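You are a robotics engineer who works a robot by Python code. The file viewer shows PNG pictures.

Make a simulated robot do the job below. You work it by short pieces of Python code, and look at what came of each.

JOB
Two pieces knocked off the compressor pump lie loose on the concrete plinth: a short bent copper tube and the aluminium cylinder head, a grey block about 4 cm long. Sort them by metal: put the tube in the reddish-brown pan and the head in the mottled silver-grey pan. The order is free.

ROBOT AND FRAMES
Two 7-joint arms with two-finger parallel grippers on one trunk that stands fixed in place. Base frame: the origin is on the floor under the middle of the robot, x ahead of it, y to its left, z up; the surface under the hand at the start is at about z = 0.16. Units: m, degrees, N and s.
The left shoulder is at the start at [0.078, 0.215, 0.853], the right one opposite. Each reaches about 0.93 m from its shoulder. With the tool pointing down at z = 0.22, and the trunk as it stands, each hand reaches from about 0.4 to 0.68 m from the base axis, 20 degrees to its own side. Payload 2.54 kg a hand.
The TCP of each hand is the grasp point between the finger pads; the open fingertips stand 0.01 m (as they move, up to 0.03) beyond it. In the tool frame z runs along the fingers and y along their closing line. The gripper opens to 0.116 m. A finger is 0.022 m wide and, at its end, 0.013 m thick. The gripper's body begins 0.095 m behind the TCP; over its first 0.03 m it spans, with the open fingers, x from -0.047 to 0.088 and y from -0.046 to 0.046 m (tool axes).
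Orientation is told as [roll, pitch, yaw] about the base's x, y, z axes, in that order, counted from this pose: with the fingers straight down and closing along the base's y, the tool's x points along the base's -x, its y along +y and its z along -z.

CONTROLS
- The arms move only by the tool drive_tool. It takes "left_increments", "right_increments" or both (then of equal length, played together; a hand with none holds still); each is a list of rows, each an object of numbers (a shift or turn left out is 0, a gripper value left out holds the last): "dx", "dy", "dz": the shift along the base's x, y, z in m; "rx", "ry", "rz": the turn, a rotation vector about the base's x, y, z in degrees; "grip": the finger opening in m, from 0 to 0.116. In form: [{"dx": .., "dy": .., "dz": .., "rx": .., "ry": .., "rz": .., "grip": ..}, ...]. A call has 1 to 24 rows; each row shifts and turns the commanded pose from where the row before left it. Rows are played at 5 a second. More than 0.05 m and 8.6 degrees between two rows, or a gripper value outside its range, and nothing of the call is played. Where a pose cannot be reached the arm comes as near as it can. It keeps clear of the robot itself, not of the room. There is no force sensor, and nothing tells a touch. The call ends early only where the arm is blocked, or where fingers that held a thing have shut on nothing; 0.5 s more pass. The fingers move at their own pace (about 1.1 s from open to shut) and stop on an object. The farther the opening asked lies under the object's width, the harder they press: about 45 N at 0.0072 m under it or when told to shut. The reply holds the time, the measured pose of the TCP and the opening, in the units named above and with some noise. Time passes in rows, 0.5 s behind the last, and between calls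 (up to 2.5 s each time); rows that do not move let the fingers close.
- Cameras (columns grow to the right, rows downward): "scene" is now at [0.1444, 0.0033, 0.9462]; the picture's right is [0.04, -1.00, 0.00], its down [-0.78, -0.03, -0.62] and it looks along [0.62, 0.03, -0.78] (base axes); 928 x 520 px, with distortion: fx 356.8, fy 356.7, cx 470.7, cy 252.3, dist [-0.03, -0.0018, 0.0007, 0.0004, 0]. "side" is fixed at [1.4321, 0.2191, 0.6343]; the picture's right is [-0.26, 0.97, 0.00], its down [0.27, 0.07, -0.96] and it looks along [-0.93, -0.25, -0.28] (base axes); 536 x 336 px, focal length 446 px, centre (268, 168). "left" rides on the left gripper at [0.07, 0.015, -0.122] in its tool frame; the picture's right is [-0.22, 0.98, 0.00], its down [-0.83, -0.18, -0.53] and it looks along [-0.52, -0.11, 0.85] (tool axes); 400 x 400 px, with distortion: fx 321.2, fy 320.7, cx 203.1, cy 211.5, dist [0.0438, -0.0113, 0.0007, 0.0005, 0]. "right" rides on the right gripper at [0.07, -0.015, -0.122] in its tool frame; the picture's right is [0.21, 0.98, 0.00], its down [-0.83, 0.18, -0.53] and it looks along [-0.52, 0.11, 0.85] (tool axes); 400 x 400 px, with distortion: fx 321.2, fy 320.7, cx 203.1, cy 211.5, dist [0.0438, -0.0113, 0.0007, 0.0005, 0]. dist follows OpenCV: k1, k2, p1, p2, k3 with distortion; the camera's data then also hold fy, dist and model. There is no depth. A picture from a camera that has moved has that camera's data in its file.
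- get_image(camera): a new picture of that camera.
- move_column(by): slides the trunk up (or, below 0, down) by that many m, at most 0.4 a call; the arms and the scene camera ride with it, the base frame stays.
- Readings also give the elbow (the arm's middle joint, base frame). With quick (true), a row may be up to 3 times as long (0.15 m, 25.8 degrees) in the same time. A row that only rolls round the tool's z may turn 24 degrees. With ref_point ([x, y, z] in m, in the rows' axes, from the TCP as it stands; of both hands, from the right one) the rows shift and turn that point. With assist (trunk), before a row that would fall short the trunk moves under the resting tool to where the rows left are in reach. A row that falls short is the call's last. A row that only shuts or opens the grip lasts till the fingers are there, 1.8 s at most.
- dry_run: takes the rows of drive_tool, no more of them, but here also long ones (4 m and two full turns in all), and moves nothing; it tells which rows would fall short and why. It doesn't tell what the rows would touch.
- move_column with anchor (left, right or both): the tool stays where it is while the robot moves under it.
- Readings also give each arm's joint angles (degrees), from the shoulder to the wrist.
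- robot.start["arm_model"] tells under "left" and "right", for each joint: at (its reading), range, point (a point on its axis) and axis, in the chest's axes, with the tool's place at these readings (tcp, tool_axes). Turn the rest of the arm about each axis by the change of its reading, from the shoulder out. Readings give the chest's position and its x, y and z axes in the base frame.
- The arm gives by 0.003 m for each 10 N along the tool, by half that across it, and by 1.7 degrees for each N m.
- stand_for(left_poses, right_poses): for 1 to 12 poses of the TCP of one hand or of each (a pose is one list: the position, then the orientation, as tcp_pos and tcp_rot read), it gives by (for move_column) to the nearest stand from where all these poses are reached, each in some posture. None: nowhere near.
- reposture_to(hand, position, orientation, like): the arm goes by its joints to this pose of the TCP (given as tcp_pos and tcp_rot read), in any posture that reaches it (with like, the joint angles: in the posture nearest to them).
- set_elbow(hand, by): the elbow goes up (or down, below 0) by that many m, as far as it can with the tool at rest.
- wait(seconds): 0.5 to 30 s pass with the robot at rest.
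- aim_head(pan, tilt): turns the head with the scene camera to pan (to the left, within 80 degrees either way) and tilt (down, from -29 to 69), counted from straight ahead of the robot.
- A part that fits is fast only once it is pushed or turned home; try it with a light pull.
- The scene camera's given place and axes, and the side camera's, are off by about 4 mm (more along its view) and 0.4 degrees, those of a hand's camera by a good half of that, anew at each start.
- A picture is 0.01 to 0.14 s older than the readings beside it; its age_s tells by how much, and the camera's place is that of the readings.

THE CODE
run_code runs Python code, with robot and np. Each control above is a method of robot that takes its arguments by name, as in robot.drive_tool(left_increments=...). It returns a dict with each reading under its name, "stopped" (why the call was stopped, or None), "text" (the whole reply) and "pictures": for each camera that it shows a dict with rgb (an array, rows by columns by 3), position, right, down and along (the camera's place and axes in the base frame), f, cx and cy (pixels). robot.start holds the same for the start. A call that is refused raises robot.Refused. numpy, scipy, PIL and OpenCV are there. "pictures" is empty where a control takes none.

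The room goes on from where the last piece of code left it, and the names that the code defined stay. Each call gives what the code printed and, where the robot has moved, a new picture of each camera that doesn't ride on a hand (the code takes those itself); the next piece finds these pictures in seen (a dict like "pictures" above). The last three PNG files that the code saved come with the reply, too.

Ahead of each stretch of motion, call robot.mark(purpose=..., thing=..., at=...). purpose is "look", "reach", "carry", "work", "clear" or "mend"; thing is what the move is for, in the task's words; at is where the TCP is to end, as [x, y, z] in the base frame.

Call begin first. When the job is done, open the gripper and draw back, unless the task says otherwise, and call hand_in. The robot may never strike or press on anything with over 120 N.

Request:
begin()

```text
The code runs in /workdir/runs/start0.
time: 0.0
left_tcp_pos: [0.5612, 0.3204, 0.5733]
left_tcp_rot: [0.0, 0.0, 0.1]
left_width: 0.116
left_joint angles: [55.0, 52.4, -48.3, 95.2, 70.2, -103.7, 32.7]
left_elbow: [0.2686, 0.4829, 0.7348]
right_tcp_pos: [0.625, -0.1976, 0.543]
right_tcp_rot: [0.0, 0.0, 0.0]
right_width: 0.1157
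right_joint angles: [61.7, 32.9, -56.6, 80.7, 63.5, -101.6, 38.0]
right_elbow: [0.3512, -0.3921, 0.7203]
trunk travel left (down, up): [-0.089, 0.2]
chest position: [0.0475, -0.0007, 0.8532]
chest axes: [[1.0, -0.0002, 0.0], [0.0002, 1.0, 0.0], [0.0, 0.0, 1.0]]
head pan, tilt: [2.5, 51.6]
at 0 s; pictures: scene, side
```

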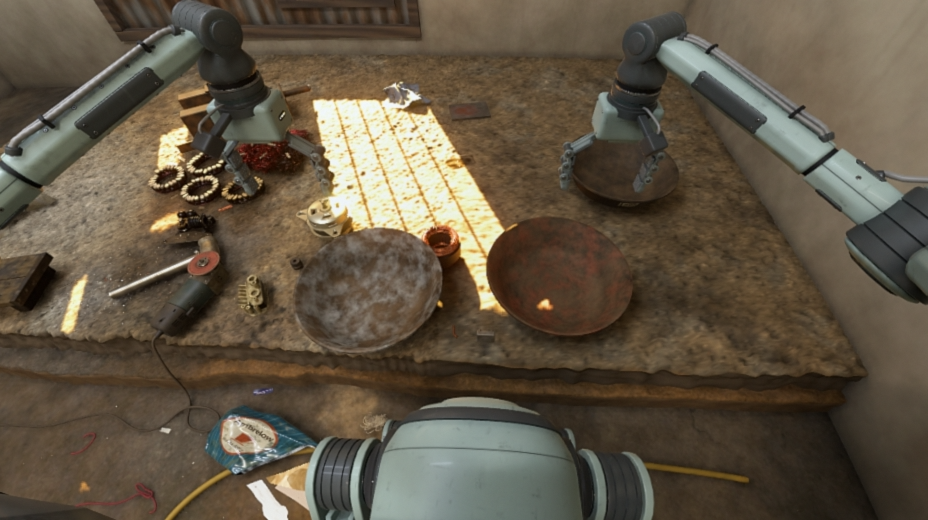

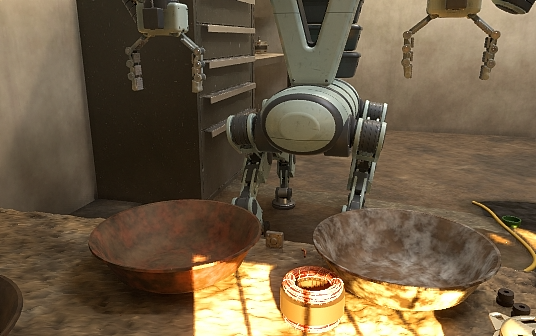

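```python
from PIL import Image
import cv2
print(robot.start.keys())
P=robot.start['pictures']
for k,v in P.items(): print(k,{a:b for a,b in v.items() if a!='rgb'})
def crop(pic,box,s,name):
    im=Image.fromarray(pic['rgb']).crop(box); im=im.resize((im.width*s,im.height*s),Image.BICUBIC); im.save(name)
crop(P['scene'],(400,260,560,380),7,'a.png')
crop(P['side'],(230,200,370,336),7,'b.png')
```

```text
dict_keys(['stopped', 'text', 'time', 'left_tcp_pos', 'left_tcp_rot', 'left_width', 'left_joint angles', 'left_elbow', 'right_tcp_pos', 'right_tcp_rot', 'right_width', 'right_joint angles', 'right_elbow', 'trunk travel left (down, up)', 'chest position', 'chest axes', 'head pan, tilt', 'pictures', 'arm_model'])
scene {'position': array([0.1444, 0.0033, 0.9462]), 'right': array([ 0.0436, -0.999 ,  0.    ]), 'down': array([-0.7834, -0.0342, -0.6205]), 'along': array([ 0.6199,  0.0271, -0.7842]), 'f': 356.8, 'cx': 470.7, 'cy': 252.3, 'fy': 356.7, 'dist': array([-0.03  , -0.0018,  0.0007,  0.0004,  0.    ]), 'model': 'radial', 'age_s': 0.037}
right {'position': array([ 0.5545, -0.2135,  0.6649]), 'right': array([-0.2143,  0.9767, -0.001 ]), 'down': array([0.826 , 0.1818, 0.5336]), 'along': array([ 0.5214,  0.1136, -0.8457]), 'f': 321.2, 'cx': 203.1, 'cy': 211.5, 'fy': 320.7, 'dist': array([ 0.0438, -0.0113,  0.0007,  0.0005,  0.    ]), 'model': 'radial', 'age_s': 0.044}
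left {'position': array([0.49  , 0.3358, 0.6942]), 'right': array([2.144e-01, 9.768e-01, 9.000e-04]), 'down': array([ 0.826 , -0.1818,  0.5335]), 'along': array([ 0.5213, -0.1136, -0.8457]), 'f': 321.2, 'cx': 203.1, 'cy': 211.5, 'fy': 320.7, 'dist': array([ 0.0438, -0.0113,  0.0007,  0.0005,  0.    ]), 'model': 'radial', 'age_s': 0.045}
side {'position': array([1.4321, 0.2191, 0.6343]), 'right': array([-0.2581,  0.9661,  0.    ]), 'down': array([ 0.2712,  0.0725, -0.9598]), 'along': array([-0.9273, -0.2477, -0.2807]), 'f': 445.9, 'cx': 268.0, 'cy': 168.0, 'age_s': 0.087}
at 0 s; pictures: a.png, b.png
```

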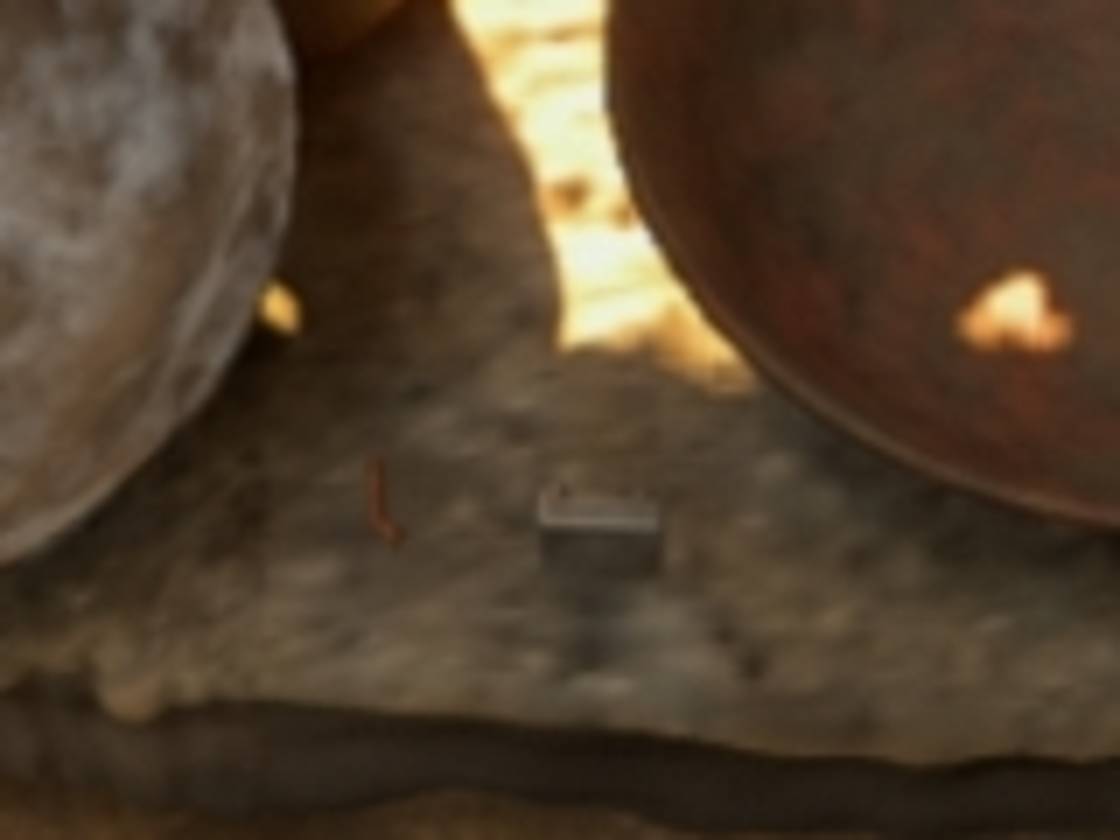

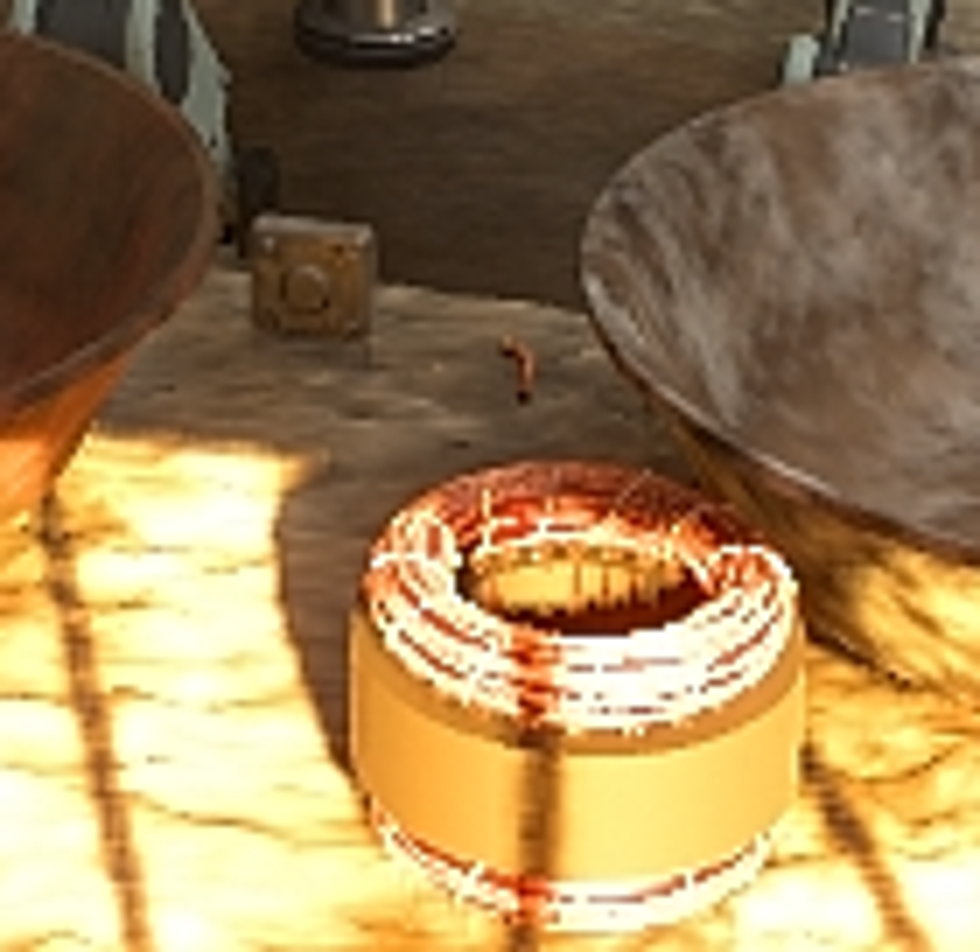

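```python
def ray(pic,u,v):
    K=np.array([[pic['f'],0,pic['cx']],[0,pic.get('fy',pic['f']),pic['cy']],[0,0,1]])
    d=np.array(pic.get('dist',np.zeros(5)),float)
    x,y=cv2.undistortPoints(np.array([[[u,v]]],float),K,d)[0,0]
    r=pic['along']+x*pic['right']+y*pic['down']
    return np.array(pic['position']),r/np.linalg.norm(r)
def onz(pic,u,v,z):
    p,r=ray(pic,u,v); return p+r*(z-p[2])/r[2]
def tri(*obs):
    A=np.zeros((3,3));b=np.zeros(3);R=[]
    for pic,u,v in obs:
        p,r=ray(pic,u,v);M=np.eye(3)-np.outer(r,r);A+=M;b+=M@p;R.append((p,M))
    X=np.linalg.solve(A,b)
    return X,[round(float(np.linalg.norm(M@(X-p))),4) for p,M in R]
def proj(pic,X):
    X=np.atleast_2d(X)-pic['position']
    c=np.stack([X@pic['right'],X@pic['down'],X@pic['along']],1)
    K=np.array([[pic['f'],0,pic['cx']],[0,pic.get('fy',pic['f']),pic['cy']],[0,0,1]])
    return cv2.projectPoints(c,np.zeros(3),np.zeros(3),K,np.array(pic.get('dist',np.zeros(5)),float))[0][:,0]
np.set_printoptions(precision=4,suppress=True)
S,D=P['scene'],P['side']
s=lambda x,y:(S,400+x/7-.5,260+y/7-.5)
d=lambda x,y:(D,230+x/7-.5,200+y/7-.5)
print('tube far',tri(s(376,460),d(523,398)))
print('tube near',tri(s(398,541),d(505,345)))
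print('tube bend',tri(s(379,520),d(527,357)))
print('head top',tri(s(600,508),d(314,224)))
print('head top L',tri(s(543,508),d(374,229)))
print('head top R',tri(s(657,512),d(254,220)))
for z in (.15,.16,.17): print(z,onz(*s(600,572),z),onz(*d(310,338),z))
crop(S,(280,200,650,380),3,'a.png')
crop(P['left'],(0,0,400,400),2,'b.png')
crop(P['right'],(0,0,400,400),2,'c.png')
print(robot.start['arm_model'])
```

```text
tube far (array([0.5374, 0.0634, 0.1632]), [0.0007, 0.0007])
tube near (array([0.5068, 0.0527, 0.1657]), [0.0002, 0.0002])
tube bend (array([0.5139, 0.0605, 0.1659]), [0.0006, 0.0006])
head top (array([ 0.5048, -0.0136,  0.2006]), [0.0003, 0.0003])
head top L (array([0.5038, 0.0058, 0.2007]), [0.0012, 0.0012])
head top R (array([ 0.5049, -0.0331,  0.1996]), [0.0008, 0.0008])
0.15 [ 0.5057 -0.0154  0.15  ] [ 0.4879 -0.0187  0.15  ]
0.16 [ 0.5012 -0.0152  0.16  ] [ 0.5074 -0.0138  0.16  ]
0.17 [ 0.4966 -0.015   0.17  ] [ 0.5269 -0.0089  0.17  ]
{'left': {'at': [55.04, 52.42, -48.27, 95.19, 70.16, -103.73, 32.68], 'range': [[-66.0, 170.0], [-23.0, 147.0], [-147.0, 147.0], [2.0, 144.0], [-164.0, 164.0], [-115.0, 115.0], [-172.0, 172.0]], 'point': [[0.03, 0.1506, 0.0], [0.03, 0.215, 0.0], [0.0825, 0.2982, -0.0367], [0.2222, 0.4833, -0.1182], [0.3227, 0.4411, -0.0989], [0.5117, 0.3198, -0.0441], [0.5117, 0.3198, -0.0991]], 'axis': [[0.0, -1.0, 0.0], [0.5731, 0.0, 0.8195], [-0.4997, -0.7925, 0.3495], [0.0047, -0.4059, -0.9139], [-0.8174, 0.5249, -0.2373], [-0.5402, -0.8415, -0.0004], [-0.0001, -0.0004, 1.0]], 'slides': [False, False, False, False, False, False, False], 'tcp': [0.5117, 0.3199, -0.2791], 'tool_axes': [[-1.0, 0.0003, -0.0001], [0.0003, 1.0, 0.0004], [0.0001, 0.0004, -1.0]]}, 'right': {'at': [61.68, 32.9, -56.61, 80.67, 63.5, -101.61, 38.04], 'range': [[-66.0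, 170.0], [-23.0, 147.0], [-147.0, 147.0], [2.0, 144.0], [-164.0, 164.0], [-115.0, 115.0], [-172.0, 172.0]], 'point': [[0.03, -0.1506, 0.0], [0.03, -0.215, 0.0], [0.1076, -0.272, -0.0418], [0.3019, -0.3911, -0.134], [0.3983, -0.3384, -0.1208], [0.5766, -0.1988, -0.0743], [0.5766, -0.1988, -0.1293]], 'axis': [[0.0, -1.0, 0.0], [-0.4743, 0.0, -0.8804], [0.7392, -0.5431, -0.3983], [0.1329, -0.4621, 0.8768], [0.7714, 0.6037, 0.2013], [0.6163, -0.7875, 0.0005], [0.0004, -0.0004, -1.0]], 'slides': [False, False, False, False, False, False, False], 'tcp': [0.5767, -0.1989, -0.3093], 'tool_axes': [[-1.0, 0.0, -0.0004], [0.0, 1.0, -0.0004], [0.0004, -0.0004, -1.0]]}}
at 0 s; pictures: a.png, b.png, c.png
```

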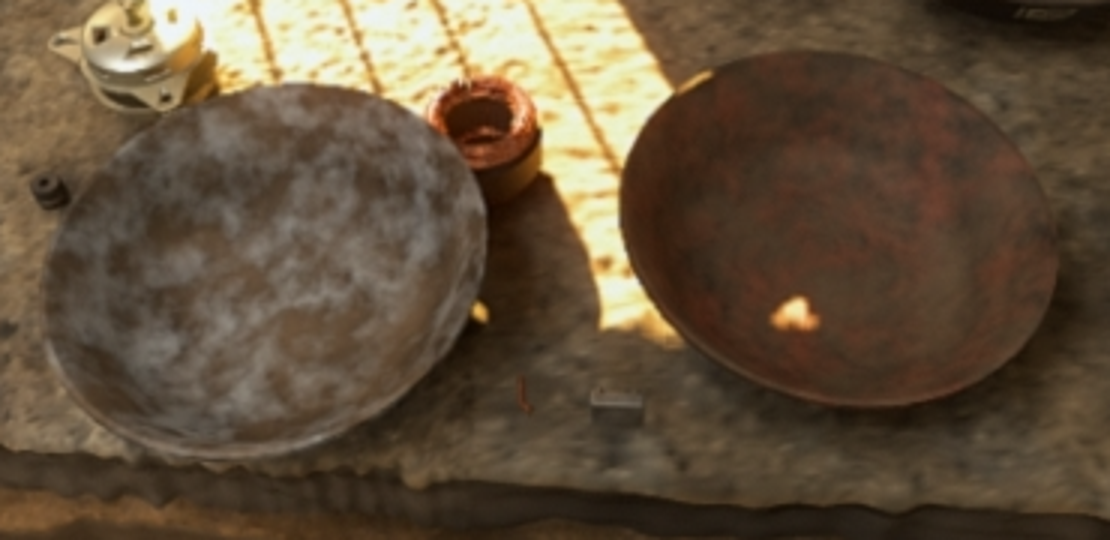

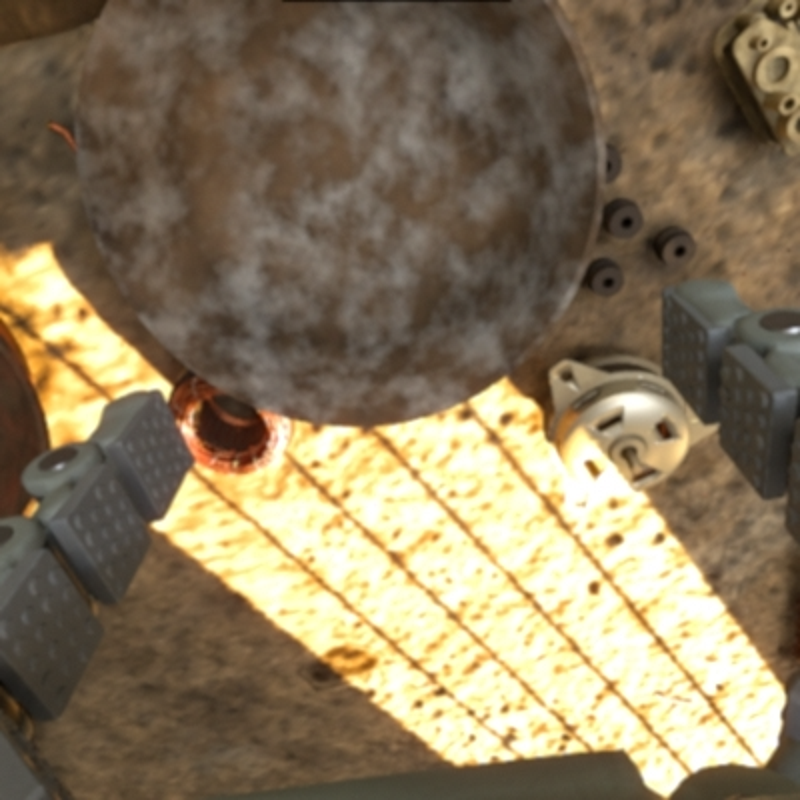

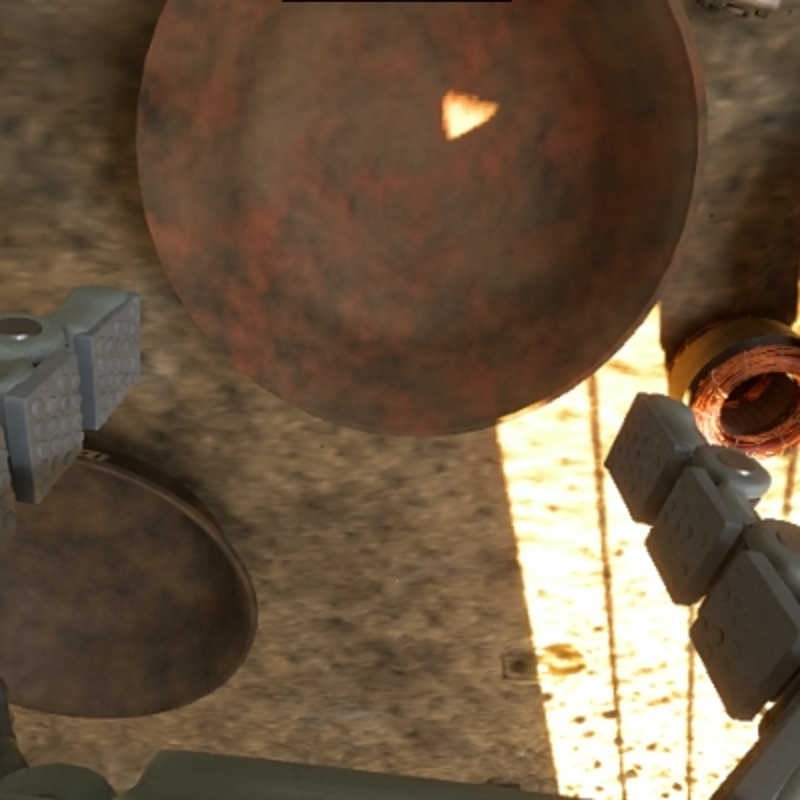

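```python
from scipy.optimize import least_squares
L,Rr=P['left'],P['right']
s3=lambda x,y:(S,280+x/3-.5,200+y/3-.5)
l2=lambda x,y:(L,x/2-.5,y/2-.5)
r2=lambda x,y:(Rr,x/2-.5,y/2-.5)
grey=[s3(45,300),s3(100,168),s3(290,84),s3(440,130),s3(487,225),s3(440,355),s3(330,438),s3(210,460),s3(90,415),l2(76,130),l2(130,305),l2(340,426),l2(520,360),l2(605,160),l2(560,5),(D,313,236),(D,501,258),(D,390,209)]
red=[s3(620,210),s3(680,90),s3(800,51),s3(980,115),s3(1058,260),s3(1000,365),s3(870,408),s3(700,350),r2(137,140),r2(200,330),r2(410,436),r2(600,362),r2(706,140),(D,88,243),(D,261,228),(D,185,199)]
def fit(obs,c0):
    def f(q):
        return [np.linalg.norm(onz(*o,q[2])[:2]-q[:2])-q[3] for o in obs]
    r=least_squares(f,c0,loss='soft_l1',f_scale=.003);print(r.x,np.round(r.fun,3));return r.x
G=fit(grey,[.6,.25,.24,.17]);RD=fit(red,[.6,-.2,.24,.17])
crop(S,(130,170,370,350),5,'a.png')
crop(D,(0,170,536,336),3,'b.png')
```

```text
[0.5933 0.2659 0.251  0.172 ] [-0.009 -0.003  0.002  0.005  0.004  0.     0.    -0.    -0.003 -0.003
 -0.006 -0.006 -0.002  0.005  0.007  0.001  0.002  0.001]
[ 0.6508 -0.1842  0.2533  0.1718] [ 0.001  0.     0.002 -0.002 -0.    -0.002  0.     0.001 -0.001  0.001
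 -0.001 -0.004 -0.001  0.004  0.002  0.001]
at 0 s; pictures: a.png, b.png
```

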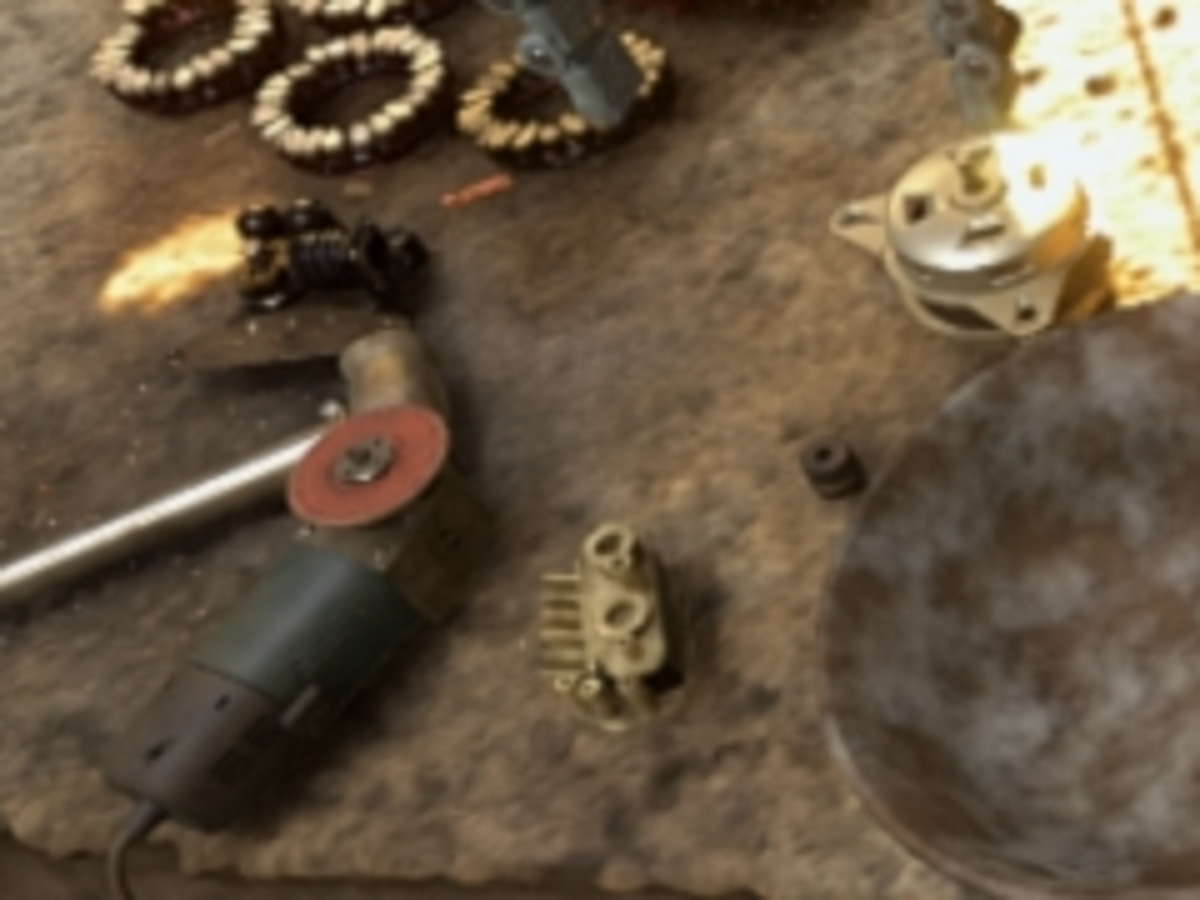

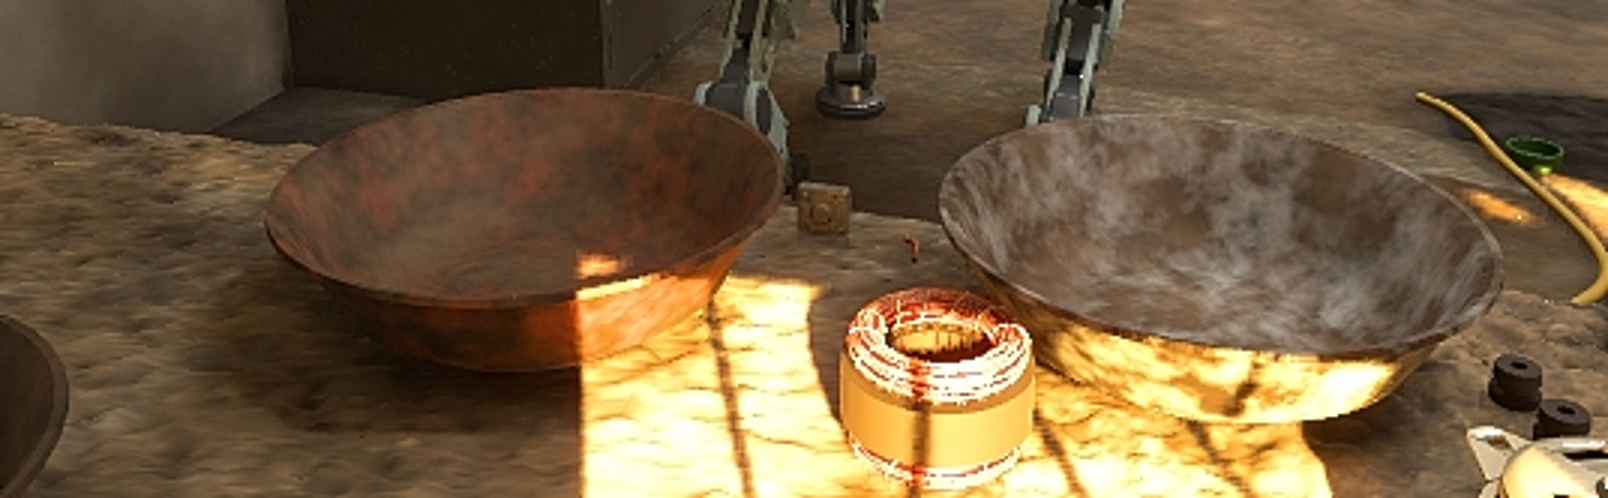

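```python
crop(D,(110,0,220,100),9,'a.png')
crop(D,(390,0,510,100),9,'b.png')
print(proj(D,robot.start['right_tcp_pos']),proj(D,robot.start['left_tcp_pos']))
print('orange scrap',onz(S,225,208,.163))
from scipy.spatial.transform import Rotation as Ro
print(robot.stand_for(left_poses=[[.505,-.014,.185,0,-15,0],[.593,.266,.19,0,-15,0]],right_poses=[[.525,.062,.17,0,0,5],[.64,-.18,.18,0,0,5]]))
print(robot.dry_run(left_increments=[dict(dx=-.075,dy=-.334,dz=-.27,ry=-15),dict(dx=.02,dz=-.118),dict(dz=.13),dict(dx=.088,dy=.28),dict(dz=-.125)])['text'])
print(robot.dry_run(right_increments=[dict(dx=-.1,dy=.26,dz=-.24,rz=5),dict(dz=-.133),dict(dz=.13),dict(dx=.115,dy=-.24),dict(dz=-.125)])['text'])
```

```text
[[169.2604  85.9294]] [[447.9207  73.0357]]
orange scrap [0.9087 0.8147 0.163 ]
{'stopped': None, 'text': 'by: None', 'by': None, 'pictures': {}}
every row is in reach
right hand would fall short: row 5 (row 5: the arm is stretched; short by 0.038 m and 0.0 degrees; the last pose is in reach with the trunk moved by -0.05 m; with assist the robot looks for a place from which the rows are in reach)
at 0 s; pictures: scene, side, a.png, b.png
```

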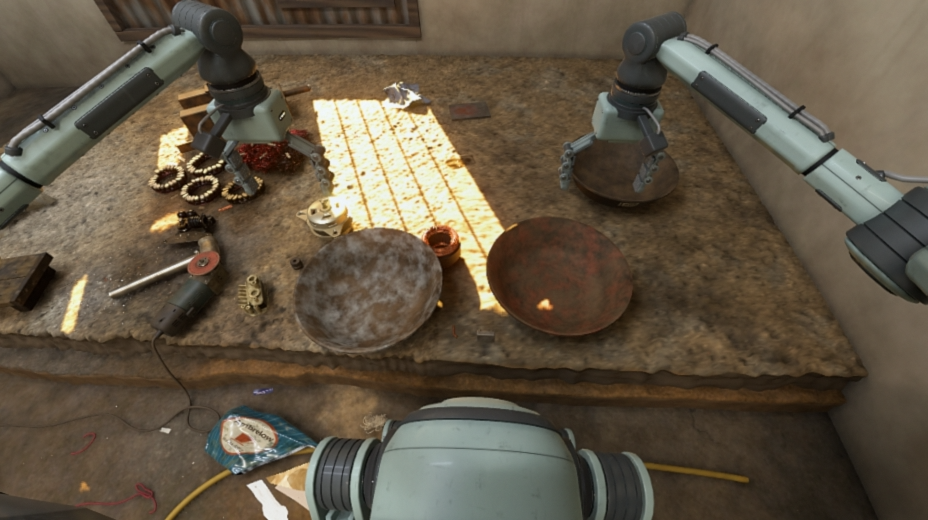

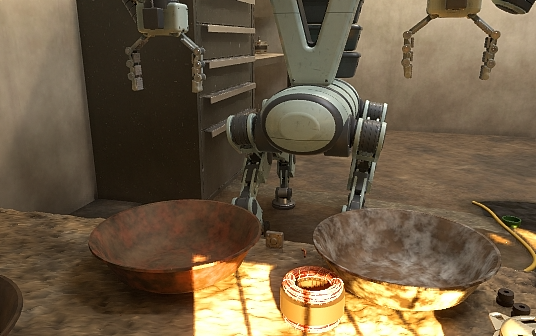

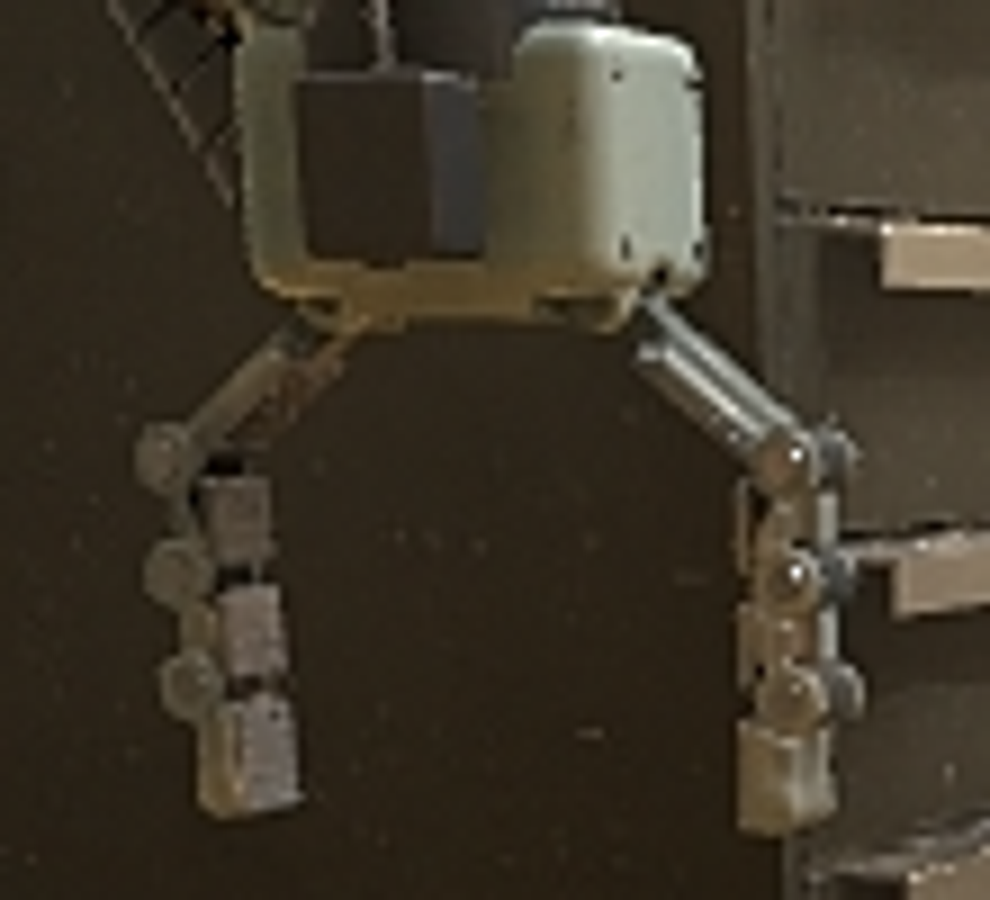

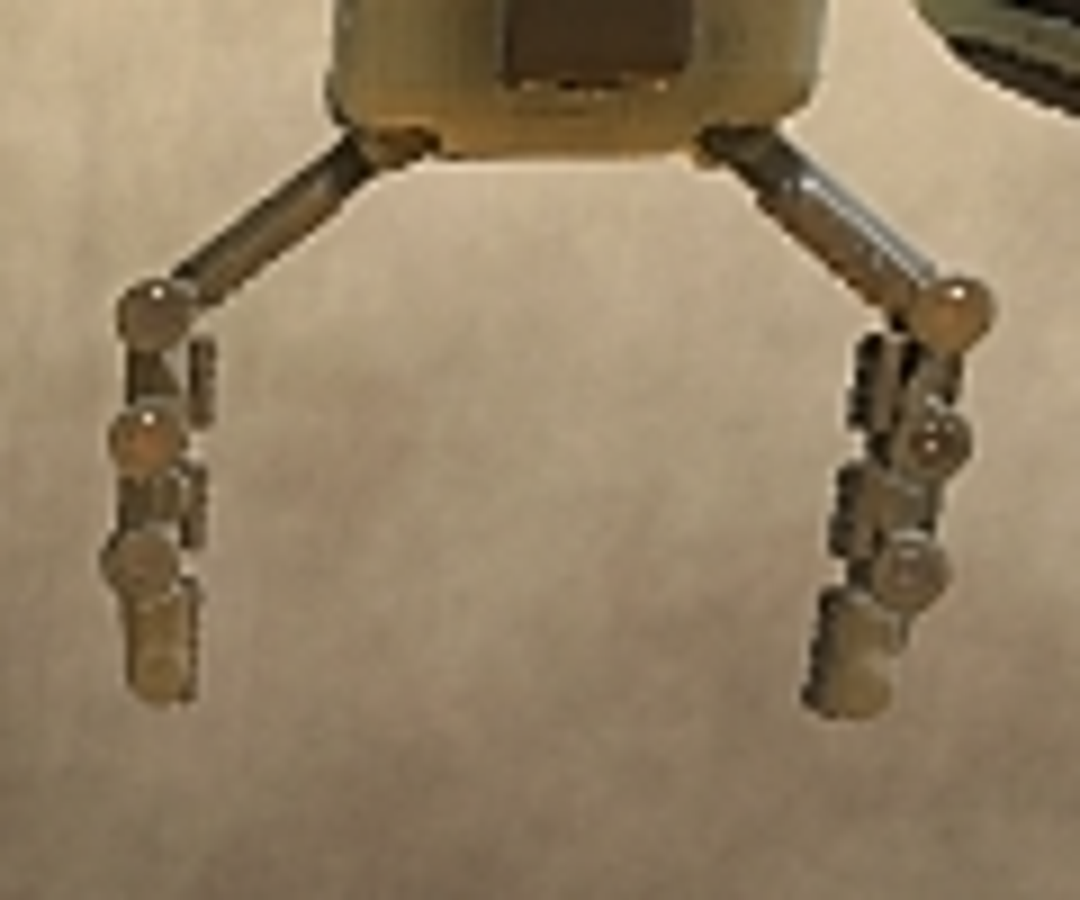

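```python
from scipy.interpolate import CubicSpline
st=dict(robot.start)
R0=np.diag([-1.,1,-1])
def Rof(rot): return Ro.from_euler('xyz',rot,degrees=True)
def bez(pts,t):
    pts=[np.array(p,float) for p in pts]
    while len(pts)>1: pts=[(1-t)*a+t*b for a,b in zip(pts,pts[1:])]
    return pts[0]
def rows(hand,ctrl,rot=None,grip=None,n=None,step=.04,p0=None,r0=None,gfrac=.8):
    p0=np.array(st[hand+'_tcp_pos'] if p0 is None else p0); Ra=Rof(st[hand+'_tcp_rot'] if r0 is None else r0)
    C=np.array([bez([p0]+list(ctrl),t) for t in np.linspace(0,1,200)])
    sl=np.r_[0,np.cumsum(np.linalg.norm(np.diff(C,axis=0),axis=1))]
    rv=np.zeros(3) if rot is None else (Rof(rot)*Ra.inv()).as_rotvec(degrees=True)
    if n is None: n=int(min(24,max(3,np.ceil(sl[-1]*1.35/step),np.ceil(np.linalg.norm(rv)*1.35/7))))
    w=np.sin(np.pi*(np.arange(n)+.5)/n)**.6; u=np.r_[0,np.cumsum(w)/w.sum()]
    Q=np.stack([np.interp(u*sl[-1],sl,C[:,i]) for i in range(3)],1)
    out=[];g0=min(.116,st[hand+'_width'])
    for i in range(n):
        dq=Q[i+1]-Q[i];dr=rv*(u[i+1]-u[i])
        r=dict(zip(['dx','dy','dz','rx','ry','rz'],map(float,np.r_[dq,dr])))
        if grip is not None: r['grip']=float(grip)
        out.append(r)
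    return out
def drive(**k):
    r=robot.drive_tool(**k); st.update({a:b for a,b in r.items() if a!='pictures'}); print(r['text']); return r
HR=[0,-18,0]
ax=Rof(HR).apply([0,0,-1.])
hc=np.array([.505,-.014,.186])   # pad centre on the head
gp=hc-ax*.017
pre=gp-ax*.095
print(gp,pre)
robot.mark(purpose='reach',thing='aluminium cylinder head',at=list(map(float,gp)))
rw=rows('left',[pre-ax*.12+np.array([.03,.03,0]),pre],HR,grip=.064,step=.045)
print(len(rw),robot.dry_run(left_increments=rw)['text'])
drive(left_increments=rw)
L1=robot.get_image(camera='left')['pictures']['left']
crop(L1,(0,0,400,400),3,'a.png')
```

```text
[ 0.4997 -0.014   0.2022] [ 0.4704 -0.014   0.2925]
14 every row is in reach
time: 3.2
left_tcp_pos: [0.4708, -0.0151, 0.2946]
left_tcp_rot: [0.0, -18.1, -0.2]
left_width: 0.0634
left_joint angles: [32.8, 16.5, -75.9, 89.9, 18.7, -78.0, 71.6]
left_elbow: [0.2676, 0.2956, 0.5701]
right_tcp_pos: [0.625, -0.1976, 0.543]
right_tcp_rot: [0.0, 0.0, 0.0]
right_width: 0.1157
right_joint angles: [61.6, 32.9, -56.6, 80.7, 63.5, -101.6, 38.0]
right_elbow: [0.3512, -0.3921, 0.7203]
left joints allow a turn about the tool's z of: [290.0, -50.0]
trunk travel left (down, up): [-0.089, 0.2]
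chest position: [0.0475, -0.0007, 0.8537]
chest axes: [[1.0, 0.0, 0.0], [0.0, 1.0, 0.0], [0.0, 0.0, 1.0]]
head pan, tilt: [2.5, 51.6]
at 3 s; pictures: scene, side, a.png
```

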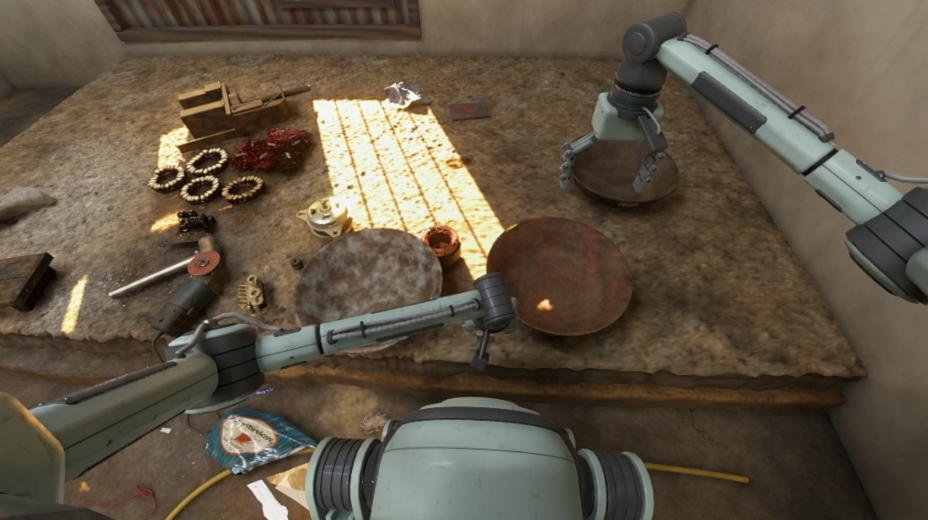

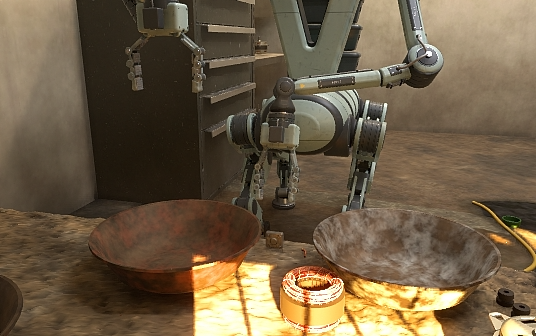

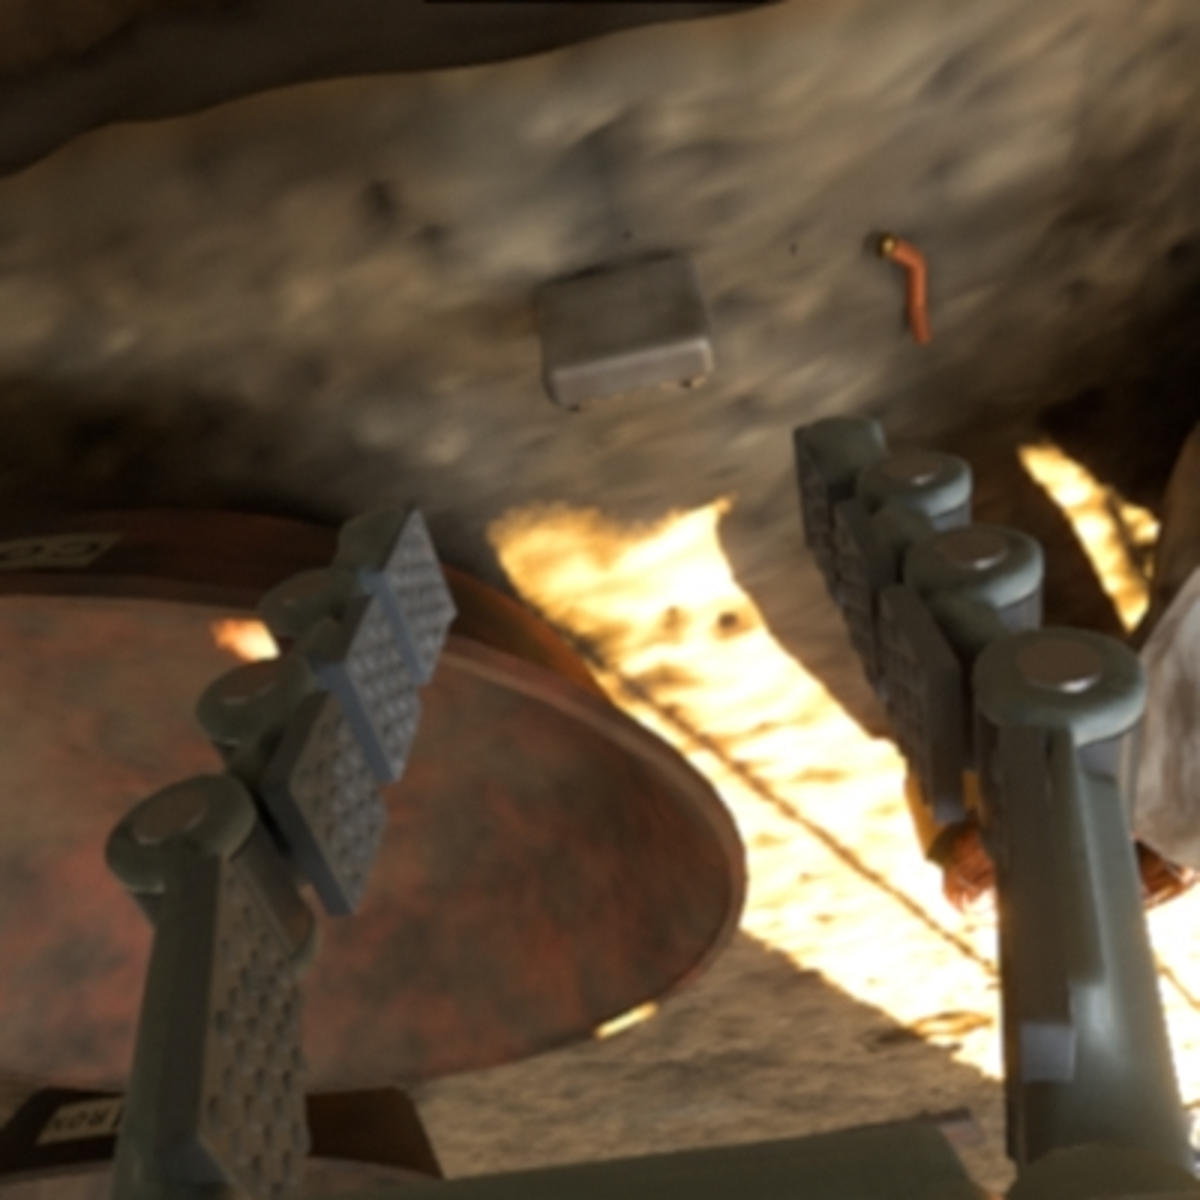

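```python
l3=lambda x,y:(L1,x/3-.5,y/3-.5)
print('head top',tri(l3(630,372),s(600,508),d(314,224)))
print('head top',tri(l3(630,372),d(314,224)))
for z in (.198,.2):
  print([onz(*l3(*q),z) for q in [(548,374),(708,337),(555,408),(714,371)]])
print([onz(*l3(*q),.16) for q in [(535,288),(692,252)]])
print('tube far',tri(l3(923,340),s(376,460),d(523,398)),tri(l3(923,340),d(523,398)))
print('tube near',tri(l3(888,244),s(398,541),d(505,345)),tri(l3(888,244),d(505,345)))
print('tube bend',tri(l3(916,265),s(379,520),d(527,357)))
# fingertips in tool frame
Rt=Rof(st['left_tcp_rot']).as_matrix()@R0; T=np.array(st['left_tcp_pos'])
def intool(o,xx,Rt,T):
    p,r=ray(*o);p=Rt.T@(p-T);r=Rt.T@r;return p+r*(xx-p[0])/r[0]
print(intool(l3(416,508),.011,Rt,T),intool(l3(456,612),-.011,Rt,T),intool(l3(795,432),.011,Rt,T),intool(l3(806,545),-.011,Rt,T))
crop(L1,(160,60,330,150),7,'a.png')
crop(seen['side'],(230,130,330,270),8,'b.png')
```

```text
head top (array([ 0.5023, -0.0126,  0.1987]), [0.0043, 0.0034, 0.0015])
head top (array([ 0.4993, -0.0123,  0.1978]), [0.0023, 0.0023])
[array([ 0.4942, -0.0285,  0.198 ]), array([0.4939, 0.0089, 0.198 ]), array([ 0.5038, -0.0293,  0.198 ]), array([0.5032, 0.0091, 0.198 ])]
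[array([ 0.4929, -0.0282,  0.2   ]), array([0.4925, 0.0088, 0.2   ]), array([ 0.5024, -0.029 ,  0.2   ]), array([0.5018, 0.009 , 0.2   ])]
[array([ 0.4942, -0.031 ,  0.16  ]), array([0.4944, 0.0098, 0.16  ])]
tube far (array([0.5358, 0.0648, 0.1628]), [0.0034, 0.0027, 0.0008]) (array([0.5343, 0.0657, 0.1622]), [0.002, 0.002])
tube near (array([0.5046, 0.0541, 0.165 ]), [0.0041, 0.0025, 0.002]) (array([0.5026, 0.0545, 0.1642]), [0.0028, 0.0028])
tube bend (array([0.5118, 0.0617, 0.1651]), [0.0036, 0.0029, 0.0009])
[ 0.011  -0.0314  0.027 ] [-0.011  -0.0315  0.0288] [0.011  0.0324 0.0262] [-0.011   0.0323  0.0288]
at 3 s; pictures: a.png, b.png
```

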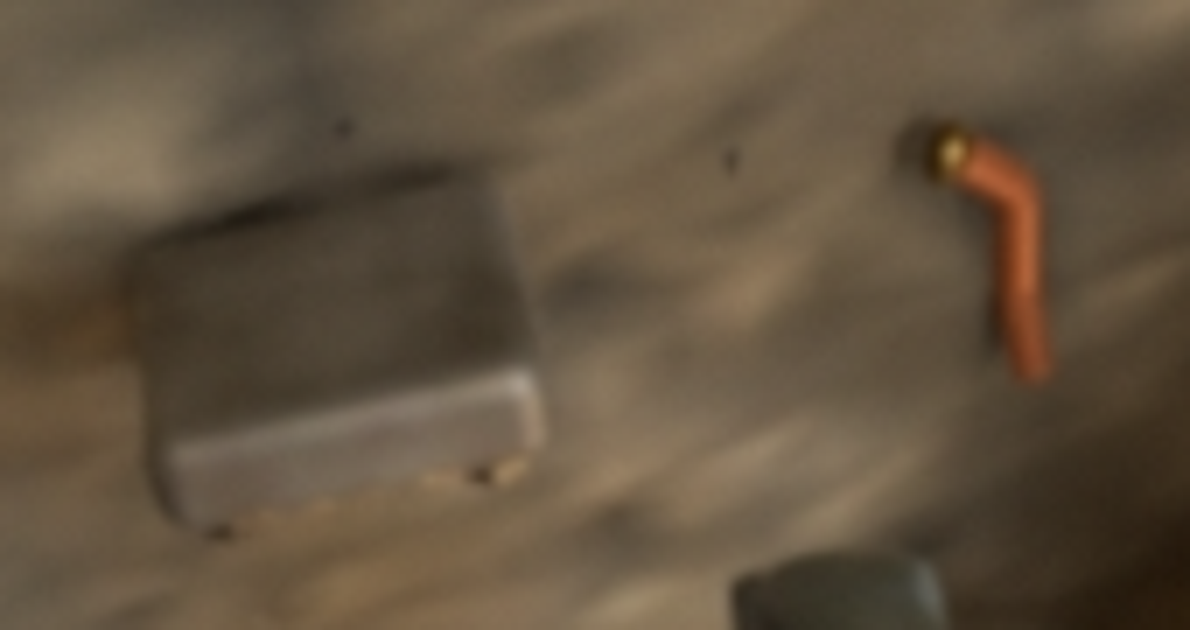

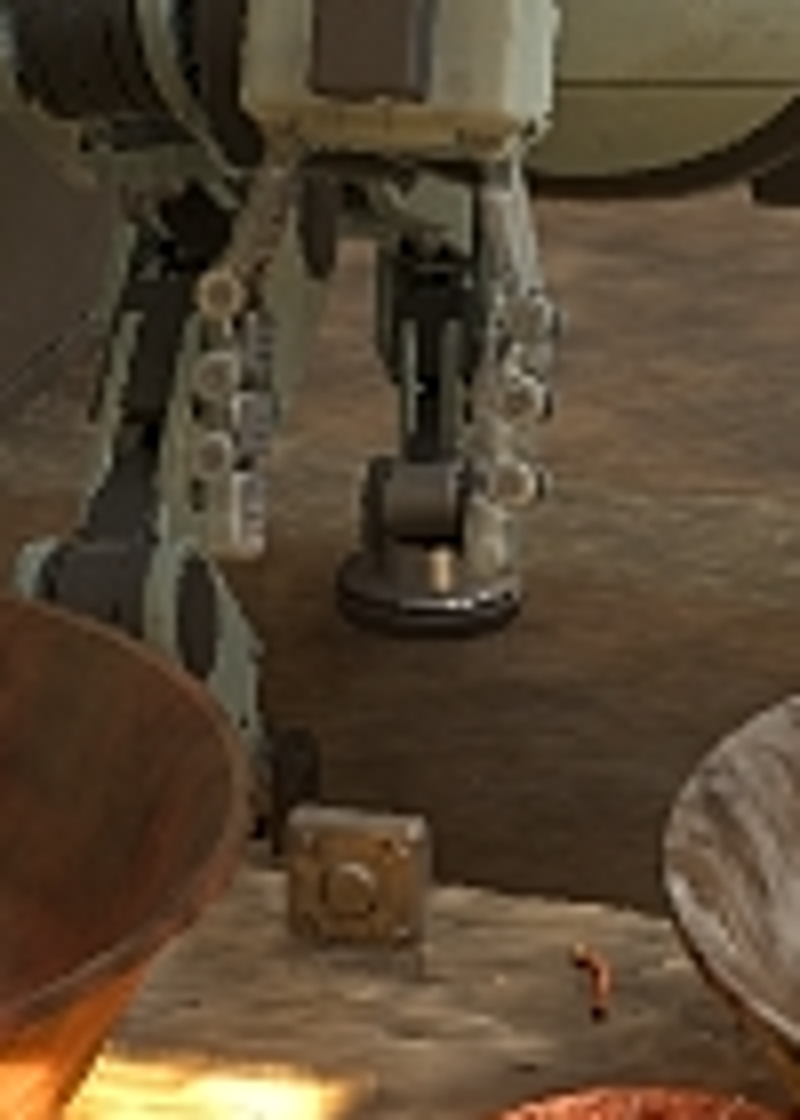

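```python
hc=np.array([.4995,-.0108,.1835]); gp=hc-ax*.016
robot.mark(purpose='reach',thing='aluminium cylinder head',at=list(map(float,gp)))
rw=rows('left',[gp],HR,n=6)+[{},{'grip':.031}]
drive(left_increments=rw)
L2=robot.get_image(camera='left')['pictures']['left']
crop(L2,(0,0,400,400),3,'a.png')
```

```text
time: 5.7
left_tcp_pos: [0.4923, -0.0101, 0.1971]
left_tcp_rot: [-0.1, -18.0, 0.3]
left_width: 0.0416
left_joint angles: [30.7, 10.3, -77.1, 67.8, 16.7, -61.7, 69.1]
left_elbow: [0.2617, 0.2594, 0.5532]
right_tcp_pos: [0.625, -0.1976, 0.543]
right_tcp_rot: [0.0, 0.0, 0.0]
right_width: 0.1157
right_joint angles: [61.7, 32.9, -56.6, 80.7, 63.5, -101.6, 38.0]
right_elbow: [0.3512, -0.3921, 0.7203]
left joints allow a turn about the tool's z of: [280.0, -40.0]
trunk travel left (down, up): [-0.089, 0.2]
chest position: [0.0475, -0.0007, 0.8532]
chest axes: [[1.0, 0.0, 0.0], [0.0, 1.0, 0.0], [0.0, 0.0, 1.0]]
head pan, tilt: [2.5, 51.6]
at 6 s; pictures: scene, side, a.png
```

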